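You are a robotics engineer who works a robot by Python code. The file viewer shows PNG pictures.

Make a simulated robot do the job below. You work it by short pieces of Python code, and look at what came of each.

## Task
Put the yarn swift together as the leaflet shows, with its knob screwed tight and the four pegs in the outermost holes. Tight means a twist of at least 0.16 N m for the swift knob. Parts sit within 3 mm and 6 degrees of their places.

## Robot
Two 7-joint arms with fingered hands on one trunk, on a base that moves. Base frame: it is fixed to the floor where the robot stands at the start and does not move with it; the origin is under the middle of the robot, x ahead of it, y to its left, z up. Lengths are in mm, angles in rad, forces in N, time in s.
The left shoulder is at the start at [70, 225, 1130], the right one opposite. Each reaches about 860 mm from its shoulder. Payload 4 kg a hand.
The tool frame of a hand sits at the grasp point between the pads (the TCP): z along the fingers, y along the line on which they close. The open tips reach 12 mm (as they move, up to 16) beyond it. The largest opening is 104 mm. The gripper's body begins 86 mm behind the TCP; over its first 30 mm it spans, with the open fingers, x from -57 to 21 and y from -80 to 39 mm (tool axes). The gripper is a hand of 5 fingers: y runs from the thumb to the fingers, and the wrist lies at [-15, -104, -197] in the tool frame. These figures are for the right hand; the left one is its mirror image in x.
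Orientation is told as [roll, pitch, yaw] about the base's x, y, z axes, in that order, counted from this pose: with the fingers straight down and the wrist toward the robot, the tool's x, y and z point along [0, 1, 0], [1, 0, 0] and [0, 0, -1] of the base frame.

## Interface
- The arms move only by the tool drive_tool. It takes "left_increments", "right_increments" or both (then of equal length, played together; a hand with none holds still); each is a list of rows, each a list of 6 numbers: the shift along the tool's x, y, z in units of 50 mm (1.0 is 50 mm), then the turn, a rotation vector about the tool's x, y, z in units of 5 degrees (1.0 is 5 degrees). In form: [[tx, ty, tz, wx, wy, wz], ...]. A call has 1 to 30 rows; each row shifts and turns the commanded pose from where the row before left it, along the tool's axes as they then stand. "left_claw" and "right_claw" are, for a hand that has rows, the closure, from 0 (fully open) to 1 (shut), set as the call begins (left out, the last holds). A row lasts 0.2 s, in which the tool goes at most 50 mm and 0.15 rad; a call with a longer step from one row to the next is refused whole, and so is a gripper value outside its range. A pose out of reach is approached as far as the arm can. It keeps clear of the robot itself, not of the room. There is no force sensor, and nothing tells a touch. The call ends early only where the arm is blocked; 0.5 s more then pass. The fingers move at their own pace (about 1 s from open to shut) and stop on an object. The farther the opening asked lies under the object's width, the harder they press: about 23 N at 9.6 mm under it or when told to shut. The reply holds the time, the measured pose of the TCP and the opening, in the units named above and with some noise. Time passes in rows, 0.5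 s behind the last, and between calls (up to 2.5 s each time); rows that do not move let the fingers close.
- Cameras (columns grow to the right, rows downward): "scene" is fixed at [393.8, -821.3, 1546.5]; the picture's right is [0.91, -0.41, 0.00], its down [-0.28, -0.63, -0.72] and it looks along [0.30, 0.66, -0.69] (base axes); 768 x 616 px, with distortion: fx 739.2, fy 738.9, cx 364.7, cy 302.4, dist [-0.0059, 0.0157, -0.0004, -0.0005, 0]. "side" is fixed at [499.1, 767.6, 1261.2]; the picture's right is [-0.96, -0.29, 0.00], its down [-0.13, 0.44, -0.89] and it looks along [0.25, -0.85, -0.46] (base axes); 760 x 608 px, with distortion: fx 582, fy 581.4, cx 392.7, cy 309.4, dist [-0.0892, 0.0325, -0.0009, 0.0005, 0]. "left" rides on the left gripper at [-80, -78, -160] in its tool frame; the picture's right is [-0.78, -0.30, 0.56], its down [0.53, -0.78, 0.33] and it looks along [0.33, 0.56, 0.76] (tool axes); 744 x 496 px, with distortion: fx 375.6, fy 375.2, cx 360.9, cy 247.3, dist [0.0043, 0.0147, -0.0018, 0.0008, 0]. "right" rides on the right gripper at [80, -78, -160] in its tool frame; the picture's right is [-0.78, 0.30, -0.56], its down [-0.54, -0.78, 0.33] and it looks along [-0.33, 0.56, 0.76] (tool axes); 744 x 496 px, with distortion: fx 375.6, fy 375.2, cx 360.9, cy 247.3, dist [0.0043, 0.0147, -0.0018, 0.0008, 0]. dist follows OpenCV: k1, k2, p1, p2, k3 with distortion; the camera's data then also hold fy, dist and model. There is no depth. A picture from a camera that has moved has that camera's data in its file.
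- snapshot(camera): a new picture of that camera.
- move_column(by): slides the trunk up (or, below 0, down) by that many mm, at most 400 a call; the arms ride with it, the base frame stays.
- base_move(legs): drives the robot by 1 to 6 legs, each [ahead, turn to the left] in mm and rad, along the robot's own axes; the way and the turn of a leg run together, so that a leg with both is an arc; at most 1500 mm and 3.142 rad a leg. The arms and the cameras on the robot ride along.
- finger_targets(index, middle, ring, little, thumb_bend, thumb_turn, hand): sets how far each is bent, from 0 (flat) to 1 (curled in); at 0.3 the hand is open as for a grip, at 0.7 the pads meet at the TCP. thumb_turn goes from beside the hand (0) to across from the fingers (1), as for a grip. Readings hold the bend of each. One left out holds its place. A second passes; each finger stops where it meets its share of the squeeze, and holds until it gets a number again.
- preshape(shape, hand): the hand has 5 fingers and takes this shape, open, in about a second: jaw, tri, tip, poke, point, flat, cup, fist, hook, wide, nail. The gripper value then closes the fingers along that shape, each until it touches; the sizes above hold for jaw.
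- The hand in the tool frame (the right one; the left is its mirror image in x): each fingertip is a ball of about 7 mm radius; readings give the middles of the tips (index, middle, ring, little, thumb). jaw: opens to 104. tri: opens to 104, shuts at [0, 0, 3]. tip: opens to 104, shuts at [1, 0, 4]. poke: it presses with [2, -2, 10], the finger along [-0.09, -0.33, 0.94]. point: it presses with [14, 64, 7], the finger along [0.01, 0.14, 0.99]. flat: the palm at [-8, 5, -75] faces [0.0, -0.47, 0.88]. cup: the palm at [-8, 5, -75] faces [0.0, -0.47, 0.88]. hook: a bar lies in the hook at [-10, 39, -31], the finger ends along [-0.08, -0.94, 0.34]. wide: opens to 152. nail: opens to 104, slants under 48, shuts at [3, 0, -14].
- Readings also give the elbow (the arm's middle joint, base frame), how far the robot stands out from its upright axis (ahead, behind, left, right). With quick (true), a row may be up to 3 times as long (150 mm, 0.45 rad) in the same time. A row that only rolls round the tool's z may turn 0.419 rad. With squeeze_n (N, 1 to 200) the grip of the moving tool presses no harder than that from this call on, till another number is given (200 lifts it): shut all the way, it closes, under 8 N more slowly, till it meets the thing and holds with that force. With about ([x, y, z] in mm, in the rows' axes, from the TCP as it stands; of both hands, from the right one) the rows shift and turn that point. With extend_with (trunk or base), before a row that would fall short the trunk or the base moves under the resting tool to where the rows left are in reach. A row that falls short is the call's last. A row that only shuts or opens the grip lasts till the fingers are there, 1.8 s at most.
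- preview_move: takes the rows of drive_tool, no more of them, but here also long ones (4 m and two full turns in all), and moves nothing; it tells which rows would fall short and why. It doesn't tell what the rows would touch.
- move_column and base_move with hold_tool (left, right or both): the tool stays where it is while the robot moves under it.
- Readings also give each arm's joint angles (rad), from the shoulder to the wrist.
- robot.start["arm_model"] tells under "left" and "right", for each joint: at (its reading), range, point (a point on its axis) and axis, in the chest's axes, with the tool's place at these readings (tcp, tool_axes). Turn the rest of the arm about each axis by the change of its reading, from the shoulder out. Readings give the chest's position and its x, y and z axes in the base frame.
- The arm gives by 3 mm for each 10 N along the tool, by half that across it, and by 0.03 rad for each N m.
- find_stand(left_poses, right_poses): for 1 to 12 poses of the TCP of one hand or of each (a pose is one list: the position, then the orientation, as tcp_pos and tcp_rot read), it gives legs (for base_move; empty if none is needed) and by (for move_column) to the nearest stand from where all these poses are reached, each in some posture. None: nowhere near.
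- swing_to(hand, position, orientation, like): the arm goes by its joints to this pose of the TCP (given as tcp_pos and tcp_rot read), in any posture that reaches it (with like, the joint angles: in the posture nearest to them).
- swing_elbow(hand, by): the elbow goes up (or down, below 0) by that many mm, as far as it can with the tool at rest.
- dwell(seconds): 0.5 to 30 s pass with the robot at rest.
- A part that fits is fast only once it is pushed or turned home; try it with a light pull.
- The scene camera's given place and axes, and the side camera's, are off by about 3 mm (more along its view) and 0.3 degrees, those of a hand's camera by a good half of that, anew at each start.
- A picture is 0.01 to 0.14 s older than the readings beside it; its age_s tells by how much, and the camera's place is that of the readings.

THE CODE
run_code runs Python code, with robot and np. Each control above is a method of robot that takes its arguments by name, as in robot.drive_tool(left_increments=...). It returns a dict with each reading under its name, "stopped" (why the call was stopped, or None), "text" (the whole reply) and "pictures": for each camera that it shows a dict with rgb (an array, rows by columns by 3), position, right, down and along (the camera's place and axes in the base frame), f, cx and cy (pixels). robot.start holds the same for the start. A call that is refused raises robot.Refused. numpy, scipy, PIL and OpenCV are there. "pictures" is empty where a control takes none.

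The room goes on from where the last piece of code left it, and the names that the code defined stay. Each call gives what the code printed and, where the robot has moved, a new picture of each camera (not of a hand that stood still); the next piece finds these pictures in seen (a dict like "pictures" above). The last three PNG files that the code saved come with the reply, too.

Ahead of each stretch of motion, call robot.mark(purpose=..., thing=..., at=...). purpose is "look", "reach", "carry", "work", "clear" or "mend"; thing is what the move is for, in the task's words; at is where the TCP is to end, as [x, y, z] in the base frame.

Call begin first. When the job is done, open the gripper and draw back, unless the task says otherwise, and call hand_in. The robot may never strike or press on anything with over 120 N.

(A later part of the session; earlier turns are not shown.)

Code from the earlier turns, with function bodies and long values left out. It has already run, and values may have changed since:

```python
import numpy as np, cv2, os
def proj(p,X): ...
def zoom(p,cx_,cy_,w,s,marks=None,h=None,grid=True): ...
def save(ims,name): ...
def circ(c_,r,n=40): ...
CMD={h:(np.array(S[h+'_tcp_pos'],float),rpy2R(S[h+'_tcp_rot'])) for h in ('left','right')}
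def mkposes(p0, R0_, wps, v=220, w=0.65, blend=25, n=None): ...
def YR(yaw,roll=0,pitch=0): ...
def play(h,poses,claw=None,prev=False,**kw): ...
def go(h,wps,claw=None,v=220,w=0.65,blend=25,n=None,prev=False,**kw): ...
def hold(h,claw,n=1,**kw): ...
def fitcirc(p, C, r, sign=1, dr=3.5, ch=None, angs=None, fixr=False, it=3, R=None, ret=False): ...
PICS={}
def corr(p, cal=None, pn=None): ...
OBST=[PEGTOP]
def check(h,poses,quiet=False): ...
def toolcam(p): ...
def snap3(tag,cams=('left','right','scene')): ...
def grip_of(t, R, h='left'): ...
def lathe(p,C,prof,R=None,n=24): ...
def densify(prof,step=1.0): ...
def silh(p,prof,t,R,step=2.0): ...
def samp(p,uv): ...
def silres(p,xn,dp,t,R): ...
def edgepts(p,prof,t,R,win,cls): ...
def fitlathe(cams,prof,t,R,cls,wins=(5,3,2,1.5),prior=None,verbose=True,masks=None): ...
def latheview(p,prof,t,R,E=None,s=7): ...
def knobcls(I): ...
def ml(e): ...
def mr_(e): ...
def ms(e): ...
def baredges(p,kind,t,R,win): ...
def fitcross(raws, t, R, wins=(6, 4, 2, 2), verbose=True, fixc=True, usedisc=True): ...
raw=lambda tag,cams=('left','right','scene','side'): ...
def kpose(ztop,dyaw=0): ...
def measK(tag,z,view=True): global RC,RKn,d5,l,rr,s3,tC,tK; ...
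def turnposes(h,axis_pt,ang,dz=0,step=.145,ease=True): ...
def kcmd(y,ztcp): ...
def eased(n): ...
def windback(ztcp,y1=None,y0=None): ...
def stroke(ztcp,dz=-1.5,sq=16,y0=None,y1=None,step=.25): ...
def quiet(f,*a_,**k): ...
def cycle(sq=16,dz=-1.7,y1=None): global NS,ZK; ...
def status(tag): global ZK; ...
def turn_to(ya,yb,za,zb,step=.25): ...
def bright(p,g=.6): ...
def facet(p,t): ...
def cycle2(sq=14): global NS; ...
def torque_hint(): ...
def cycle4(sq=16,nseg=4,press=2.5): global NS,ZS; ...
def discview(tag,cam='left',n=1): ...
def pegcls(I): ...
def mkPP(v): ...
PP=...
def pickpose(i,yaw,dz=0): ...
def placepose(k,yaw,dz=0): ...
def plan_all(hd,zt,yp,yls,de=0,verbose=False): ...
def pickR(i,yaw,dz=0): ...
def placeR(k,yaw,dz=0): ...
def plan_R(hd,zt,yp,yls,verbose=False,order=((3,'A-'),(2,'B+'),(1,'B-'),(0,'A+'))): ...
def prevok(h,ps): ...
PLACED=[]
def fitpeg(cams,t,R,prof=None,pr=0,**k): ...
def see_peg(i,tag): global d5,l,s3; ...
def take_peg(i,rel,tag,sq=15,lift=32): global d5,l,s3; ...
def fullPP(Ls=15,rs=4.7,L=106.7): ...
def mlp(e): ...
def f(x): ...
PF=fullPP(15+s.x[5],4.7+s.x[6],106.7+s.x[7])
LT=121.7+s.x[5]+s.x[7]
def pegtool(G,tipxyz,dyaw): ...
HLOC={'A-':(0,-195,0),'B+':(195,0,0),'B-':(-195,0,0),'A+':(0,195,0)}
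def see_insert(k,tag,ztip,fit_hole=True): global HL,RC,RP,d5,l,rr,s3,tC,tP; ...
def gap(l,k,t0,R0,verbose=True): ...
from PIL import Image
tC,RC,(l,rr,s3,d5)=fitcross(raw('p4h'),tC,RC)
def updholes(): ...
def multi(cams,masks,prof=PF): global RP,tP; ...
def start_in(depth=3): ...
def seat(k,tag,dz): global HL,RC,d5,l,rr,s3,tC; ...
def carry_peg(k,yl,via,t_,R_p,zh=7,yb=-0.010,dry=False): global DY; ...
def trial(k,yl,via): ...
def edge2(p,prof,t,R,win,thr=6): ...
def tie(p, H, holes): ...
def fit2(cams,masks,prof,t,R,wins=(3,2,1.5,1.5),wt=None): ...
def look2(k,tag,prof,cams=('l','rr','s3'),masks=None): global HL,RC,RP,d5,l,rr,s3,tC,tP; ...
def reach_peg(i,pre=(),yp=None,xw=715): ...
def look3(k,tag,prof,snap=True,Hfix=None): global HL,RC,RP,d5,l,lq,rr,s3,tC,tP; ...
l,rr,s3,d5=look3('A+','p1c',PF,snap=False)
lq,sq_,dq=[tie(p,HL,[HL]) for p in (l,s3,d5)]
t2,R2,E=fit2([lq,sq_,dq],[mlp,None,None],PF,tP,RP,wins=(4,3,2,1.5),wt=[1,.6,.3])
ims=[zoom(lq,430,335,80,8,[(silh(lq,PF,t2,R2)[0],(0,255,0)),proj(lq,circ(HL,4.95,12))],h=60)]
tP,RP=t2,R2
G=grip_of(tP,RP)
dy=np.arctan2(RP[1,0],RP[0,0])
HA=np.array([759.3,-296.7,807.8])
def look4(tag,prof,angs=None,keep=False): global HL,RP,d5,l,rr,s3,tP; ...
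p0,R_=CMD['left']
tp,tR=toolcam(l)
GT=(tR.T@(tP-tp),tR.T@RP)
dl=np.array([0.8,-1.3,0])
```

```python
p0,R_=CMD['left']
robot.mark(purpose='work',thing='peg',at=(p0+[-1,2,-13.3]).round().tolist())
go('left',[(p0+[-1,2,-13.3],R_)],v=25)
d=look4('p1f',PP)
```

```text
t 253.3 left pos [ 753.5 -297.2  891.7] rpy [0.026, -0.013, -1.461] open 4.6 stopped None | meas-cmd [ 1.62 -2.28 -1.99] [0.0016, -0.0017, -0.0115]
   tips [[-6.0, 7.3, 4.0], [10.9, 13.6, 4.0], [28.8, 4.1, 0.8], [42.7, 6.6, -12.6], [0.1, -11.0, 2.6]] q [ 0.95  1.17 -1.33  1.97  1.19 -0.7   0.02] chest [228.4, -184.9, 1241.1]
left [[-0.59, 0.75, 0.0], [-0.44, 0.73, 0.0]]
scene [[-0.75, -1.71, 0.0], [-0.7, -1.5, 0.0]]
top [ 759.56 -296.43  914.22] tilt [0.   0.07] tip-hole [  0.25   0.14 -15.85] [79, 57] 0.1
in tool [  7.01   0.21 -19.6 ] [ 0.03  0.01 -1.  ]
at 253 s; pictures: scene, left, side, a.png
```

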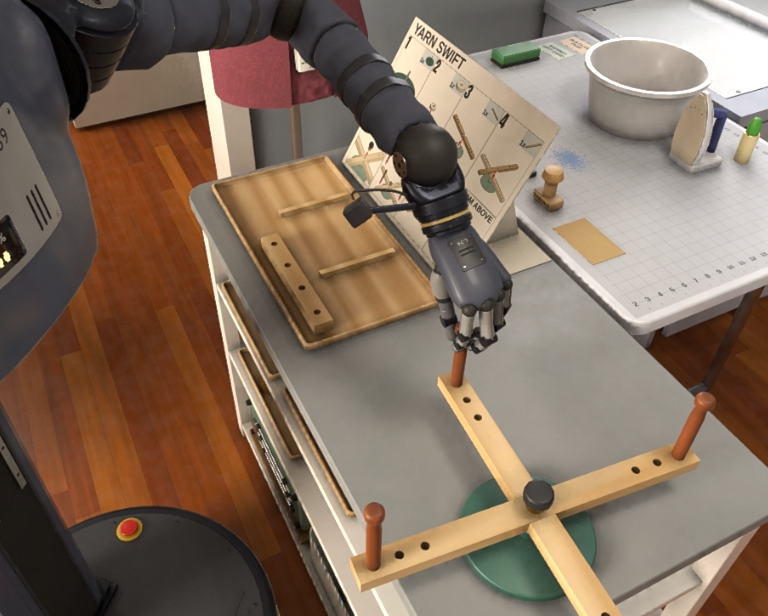

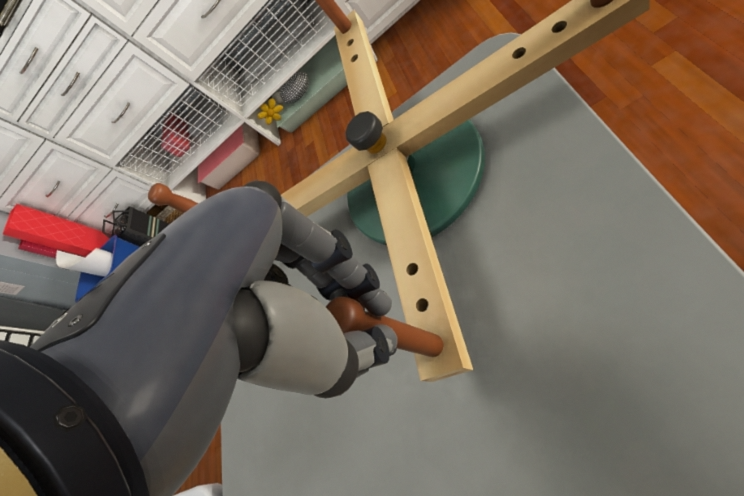

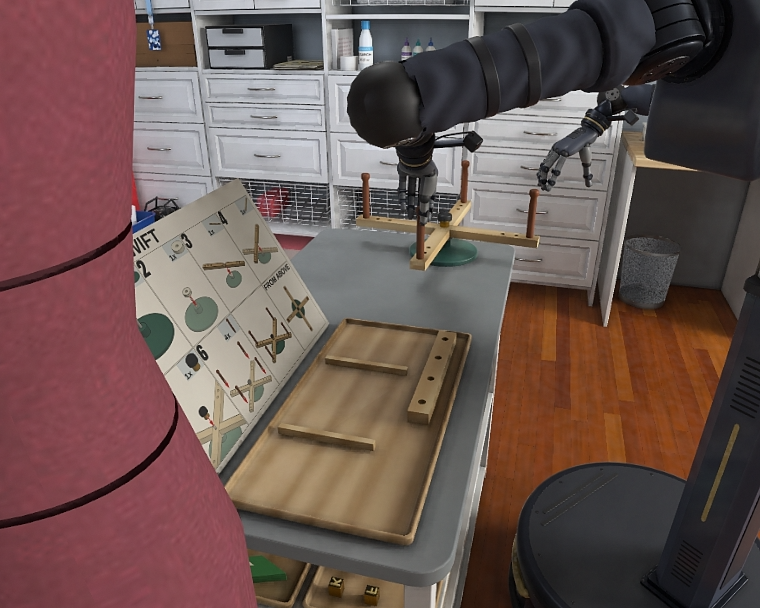

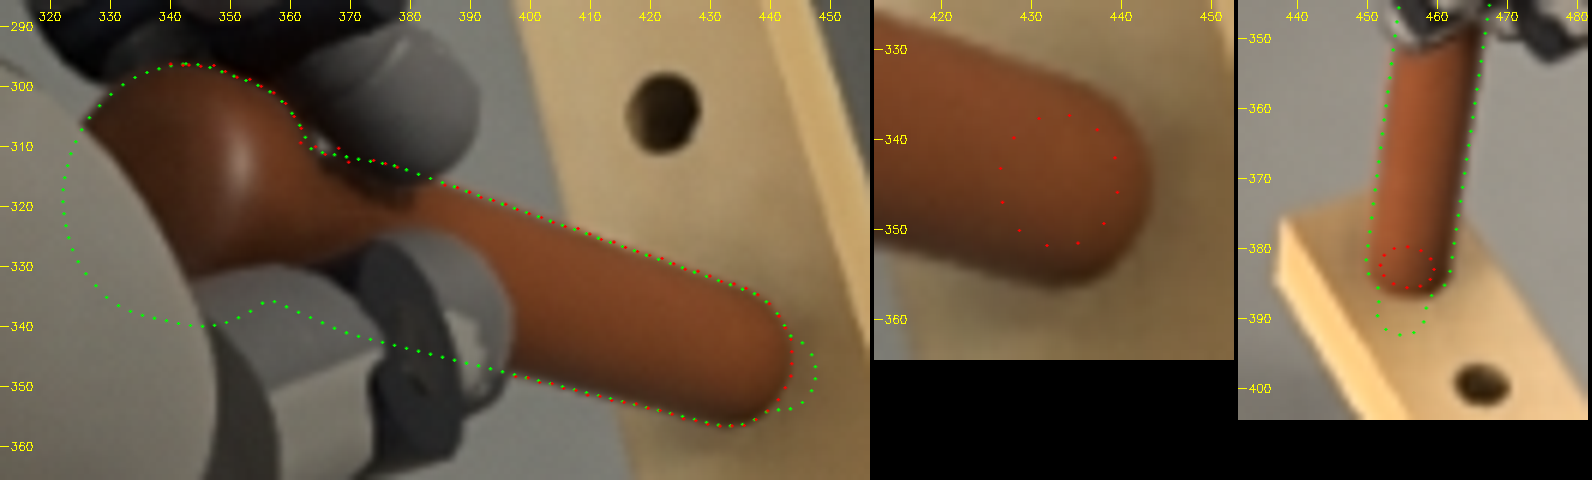

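```python
p0,R_=CMD['left']; PLACED.append(HA+[0,0,107]); OBST[:]=[np.array(PLACED)]
pe=np.array([715,-165,975.])
ps=mkposes(p0,R_,[(p0+[0,0,70],R_),(pe,YR(-1.5))],v=200,blend=35); c=check('left',ps)
assert c['err']<1 and c['m']>.05 and c['cl']>100 and prevok('left',ps)
robot.mark(purpose='clear',thing='peg',at=pe.round().tolist())
hold('left',0.62,n=2)
play('left',ps,claw=0.3)
snap3('fin',('left','right','scene','side')); tC,RC,(l,rr,s3,d5)=fitcross(raw('fin'),tC,RC)
ims=[]
for k in HLOC:
    H=tC+RC@np.array(HLOC[k]); cams=[]
    for p in (l,rr,s3,d5):
        uv=proj(p,np.array([H,H+[0,0,107]])); Hh,Ww=p['rgb'].shape[:2]
        if (uv[:,0]>8).all() and (uv[:,0]<Ww-8).all() and (uv[:,1]>8).all() and (uv[:,1]<Hh-8).all(): cams.append(p)
    t,R,E=fitlathe(cams,PP,H+[0,0,106.7],np.eye(3),pegcls,wins=(4,3,2,2),verbose=False)
    print(k,[p['cam'] for p in cams],[len(e) for e in E],'shoulder-hole',t+R@[0,0,-106.7]-H,'tilt',np.degrees(R[:2,2]))
    ims+= [latheview(p,PP,H+[0,0,106.7],np.eye(3),None,s=4) for p in cams[:2]]
save(ims,'a.png')
save([zoom(p,*proj(p,tC),70,7) for p in (l,rr,d5)],'b.png')
```

```text
check left 8 {'err': 0.05, 'm': 0.25, 'cl': 213.85, 'elz': 1165.25} end el [ 613.69  218.36 1257.28] [ 1.    1.69 -1.3   2.26  1.66 -0.68 -0.37]
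t 255.2 left pos [ 753.4 -297.3  891.7] rpy [0.026, -0.013, -1.461] open 37.9 stopped None | meas-cmd [ 1.52 -2.38 -1.99] [0.0016, -0.0017, -0.0115]
   tips [[-6.3, 27.1, 4.2], [10.7, 26.7, 4.3], [28.3, 26.5, 0.4], [41.3, 28.6, -13.1], [0.1, -27.9, 3.4]] q [ 0.95  1.17 -1.33  1.97  1.19 -0.7   0.02] chest [228.4, -184.9, 1241.1]
t 257.3 left pos [ 716.8 -165.3  972.8] rpy [-0.003, -0.007, -1.511] open 75.0 stopped None | meas-cmd [ 1.8 -0.3 -2.2] [-0.0072, 0.0025, -0.011]
   tips [[-5.9, 42.8, 3.9], [10.7, 43.9, 3.4], [28.1, 43.9, -0.2], [41.8, 43.5, -12.8], [-0.3, -44.4, 1.7]] q [ 0.96  1.69 -1.24  2.25  1.69 -0.69 -0.39] chest [229.3, -184.4, 1235.9]
cross [ 751.7  -492.18  807.15] rpy deg [-0.63  0.01 -3.25] n [372, 285, 352, 366] {'left': array([ 0.77,  0.99, -0.62,  1.78,  2.34, -3.21]), 'right': array([ 0.42, -1.33,  0.68, -2.71,  1.11, -0.27])}
A- ['right', 'side'] [29, 23] shoulder-hole [ 2.21  0.78 -2.28] tilt [ 0.43 -0.47]
B+ ['left', 'scene', 'side'] [26, 67, 19] shoulder-hole [-0.   -0.36 -0.51] tilt [-0.29 -0.06]
B- ['scene', 'side'] [67, 33] shoulder-hole [0.01 0.4  0.31] tilt [-0.03  0.26]
A+ ['left', 'scene', 'side'] [37, 66, 19] shoulder-hole [-2.3   0.42  2.24] tilt [0.06 0.13]
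at 257 s; pictures: scene, left, side, b.png
```

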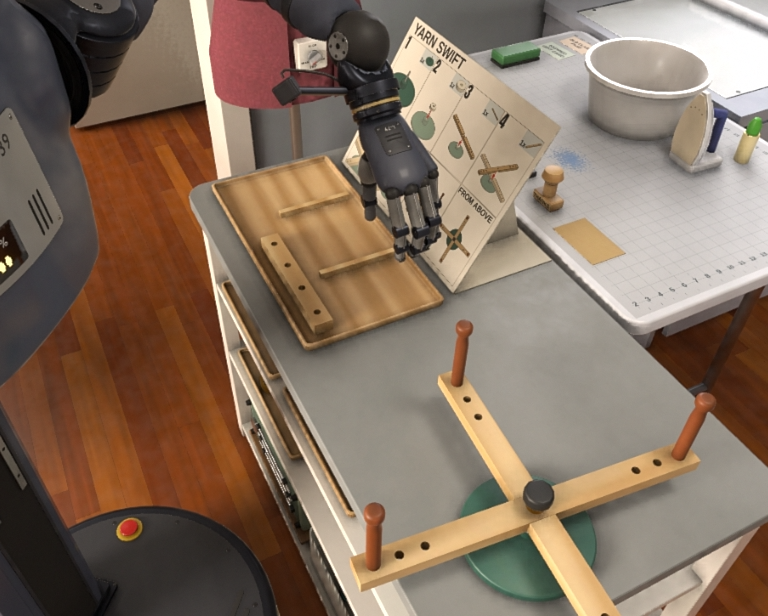

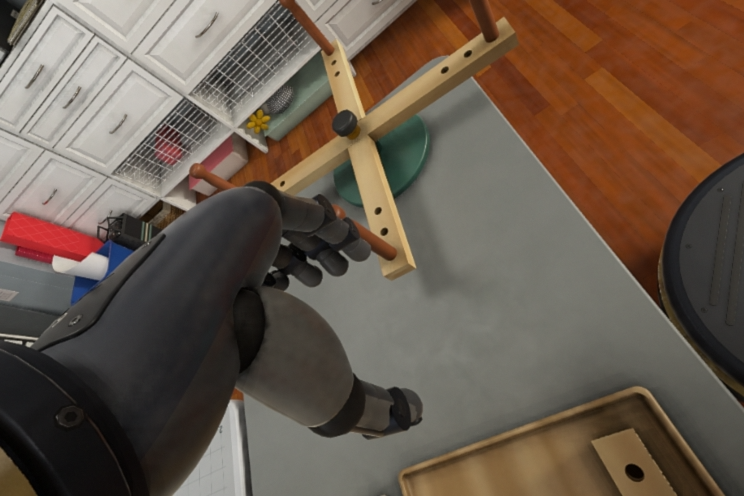

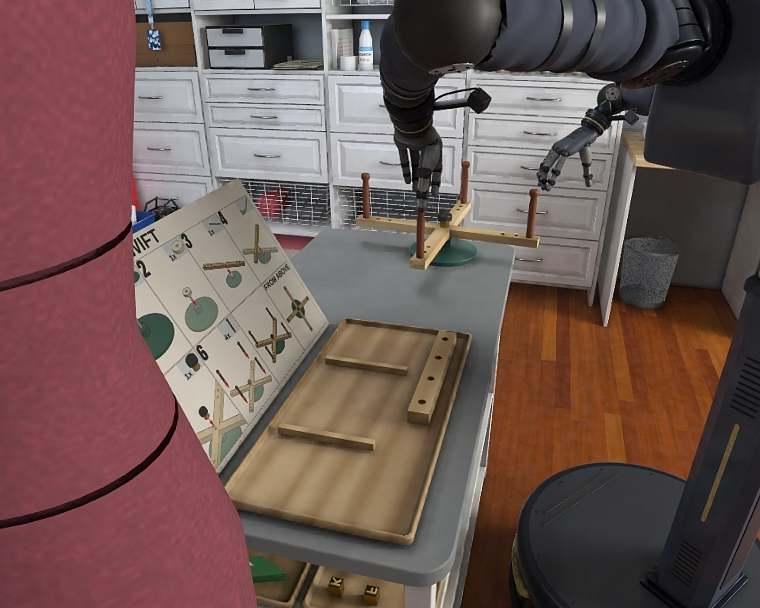

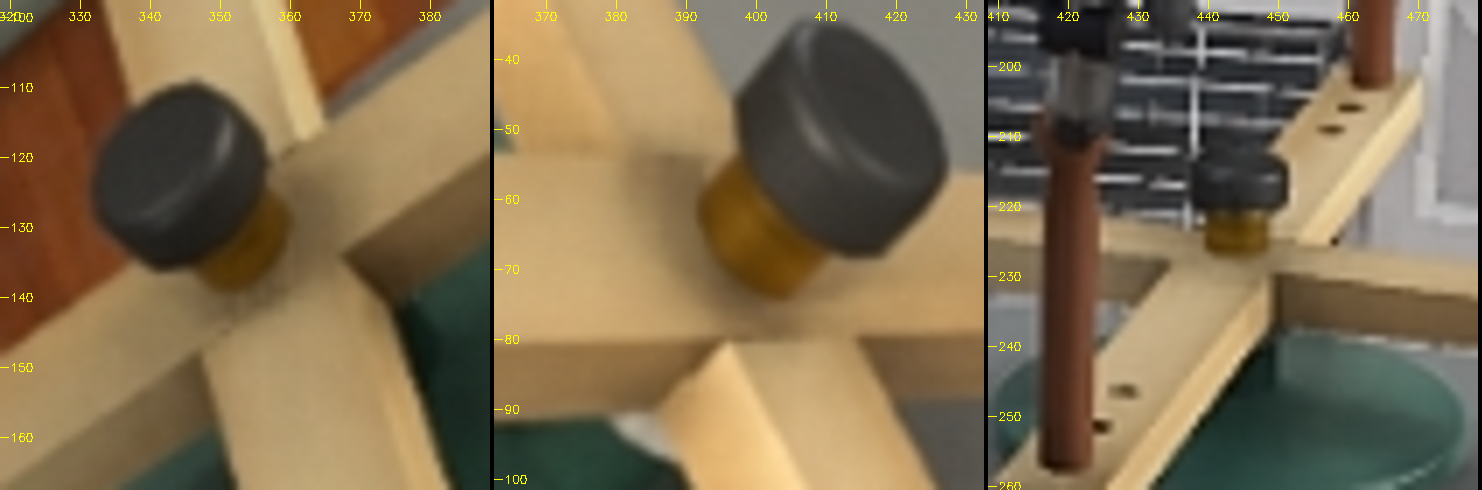

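```python
l,rr,s3,d5=[corr(p) for p in raw('fin')]
for k in HLOC:
    H=tC+RC@np.array(HLOC[k]); H[2]=807.3
    cams=[p for p in (rr,s3,d5) if (lambda uv,s:(uv>8).all() and (uv[:,0]<s[1]-8).all() and (uv[:,1]<s[0]-8).all())(proj(p,np.array([H,H+[0,0,107]])),p['rgb'].shape)]
    t,R,E=fitlathe(cams,PP,H+[0,0,106.7],np.eye(3),pegcls,wins=(4,3,2,2),verbose=False); sh=t+R@[0,0,-106.7]
    print(k,'shoulder z',sh[2].round(1),'radius',np.linalg.norm((sh-tC)[:2]).round(1),'tilt',np.degrees(R[:2,2]))
ks=[k for k in PICS if k.startswith('s11c')]; print(ks)
ims=[zoom(PICS[t+'scene'],*proj(s3,tC+[0,0,15]),60,7) for t in ('s11c','fin') if t+'scene' in PICS]
save(ims,'a.png')
Image.fromarray(np.hstack([robot.start['pictures']['scene']['rgb'],PICS['finscene']['rgb']])).save('b.png')
Image.fromarray(PICS['finright']['rgb']).save('c.png')
```

```text
A- shoulder z 806.5 radius 193.3 tilt [ 0.41 -0.21]
B+ shoulder z 806.6 radius 195.0 tilt [-0.37 -0.12]
B- shoulder z 807.1 radius 194.9 tilt [-0.02  0.3 ]
A+ shoulder z 807.2 radius 194.8 tilt [0.14 0.14]
['s11cleft', 's11cright', 's11cscene', 's11cside']
at 257 s; pictures: a.png, b.png, c.png
```

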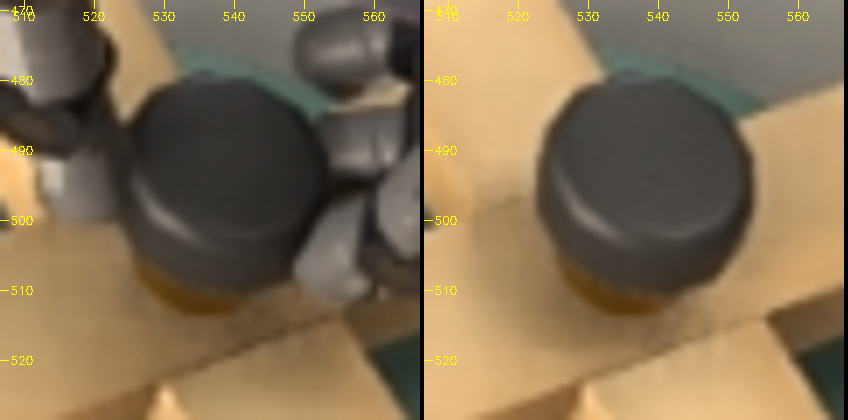

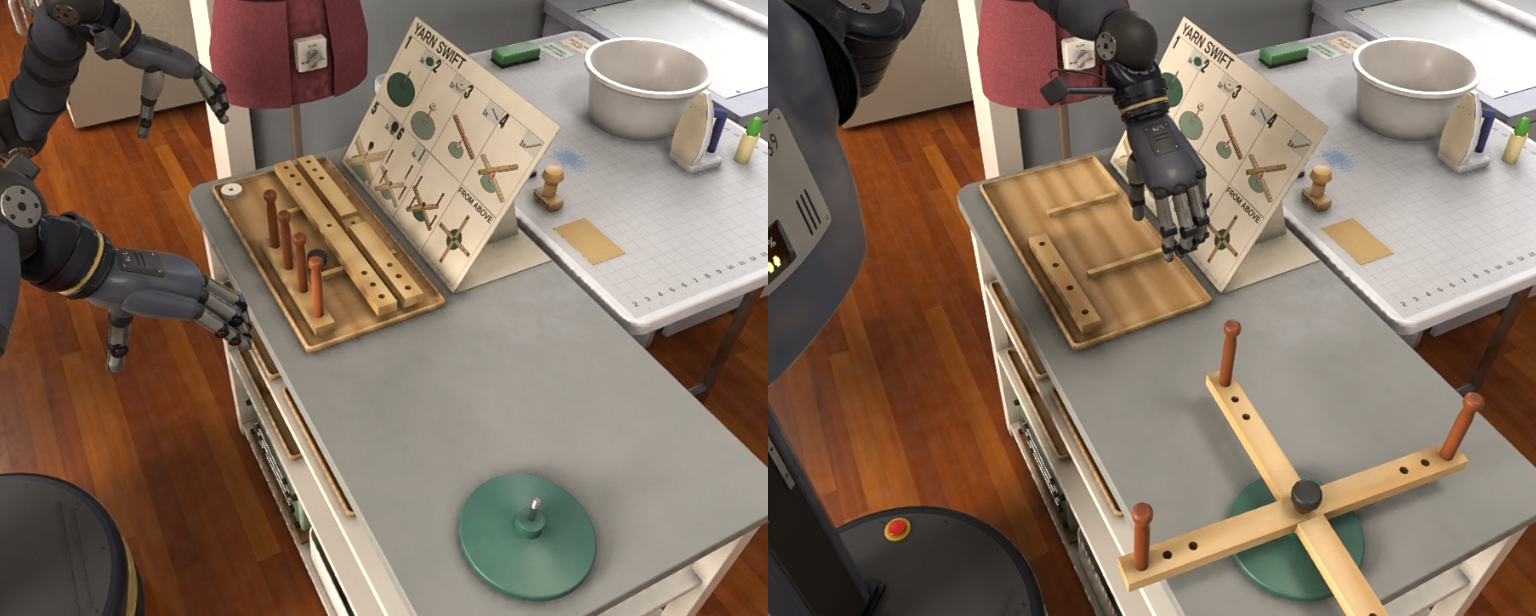

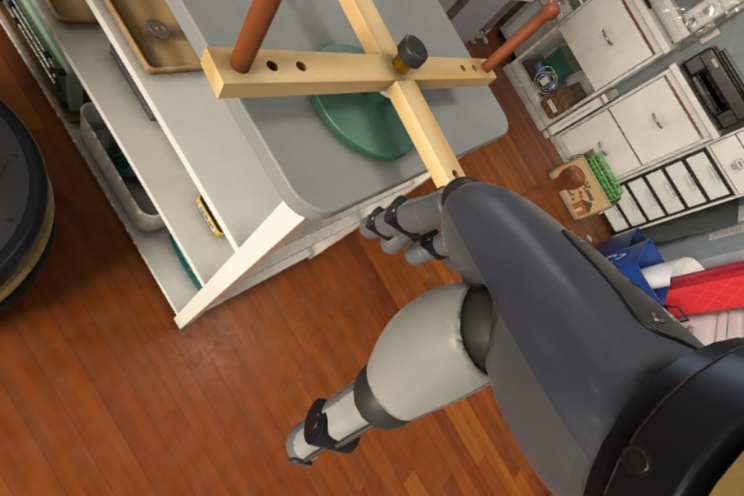

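Request:
hand_in()

```text
Handed in.
```

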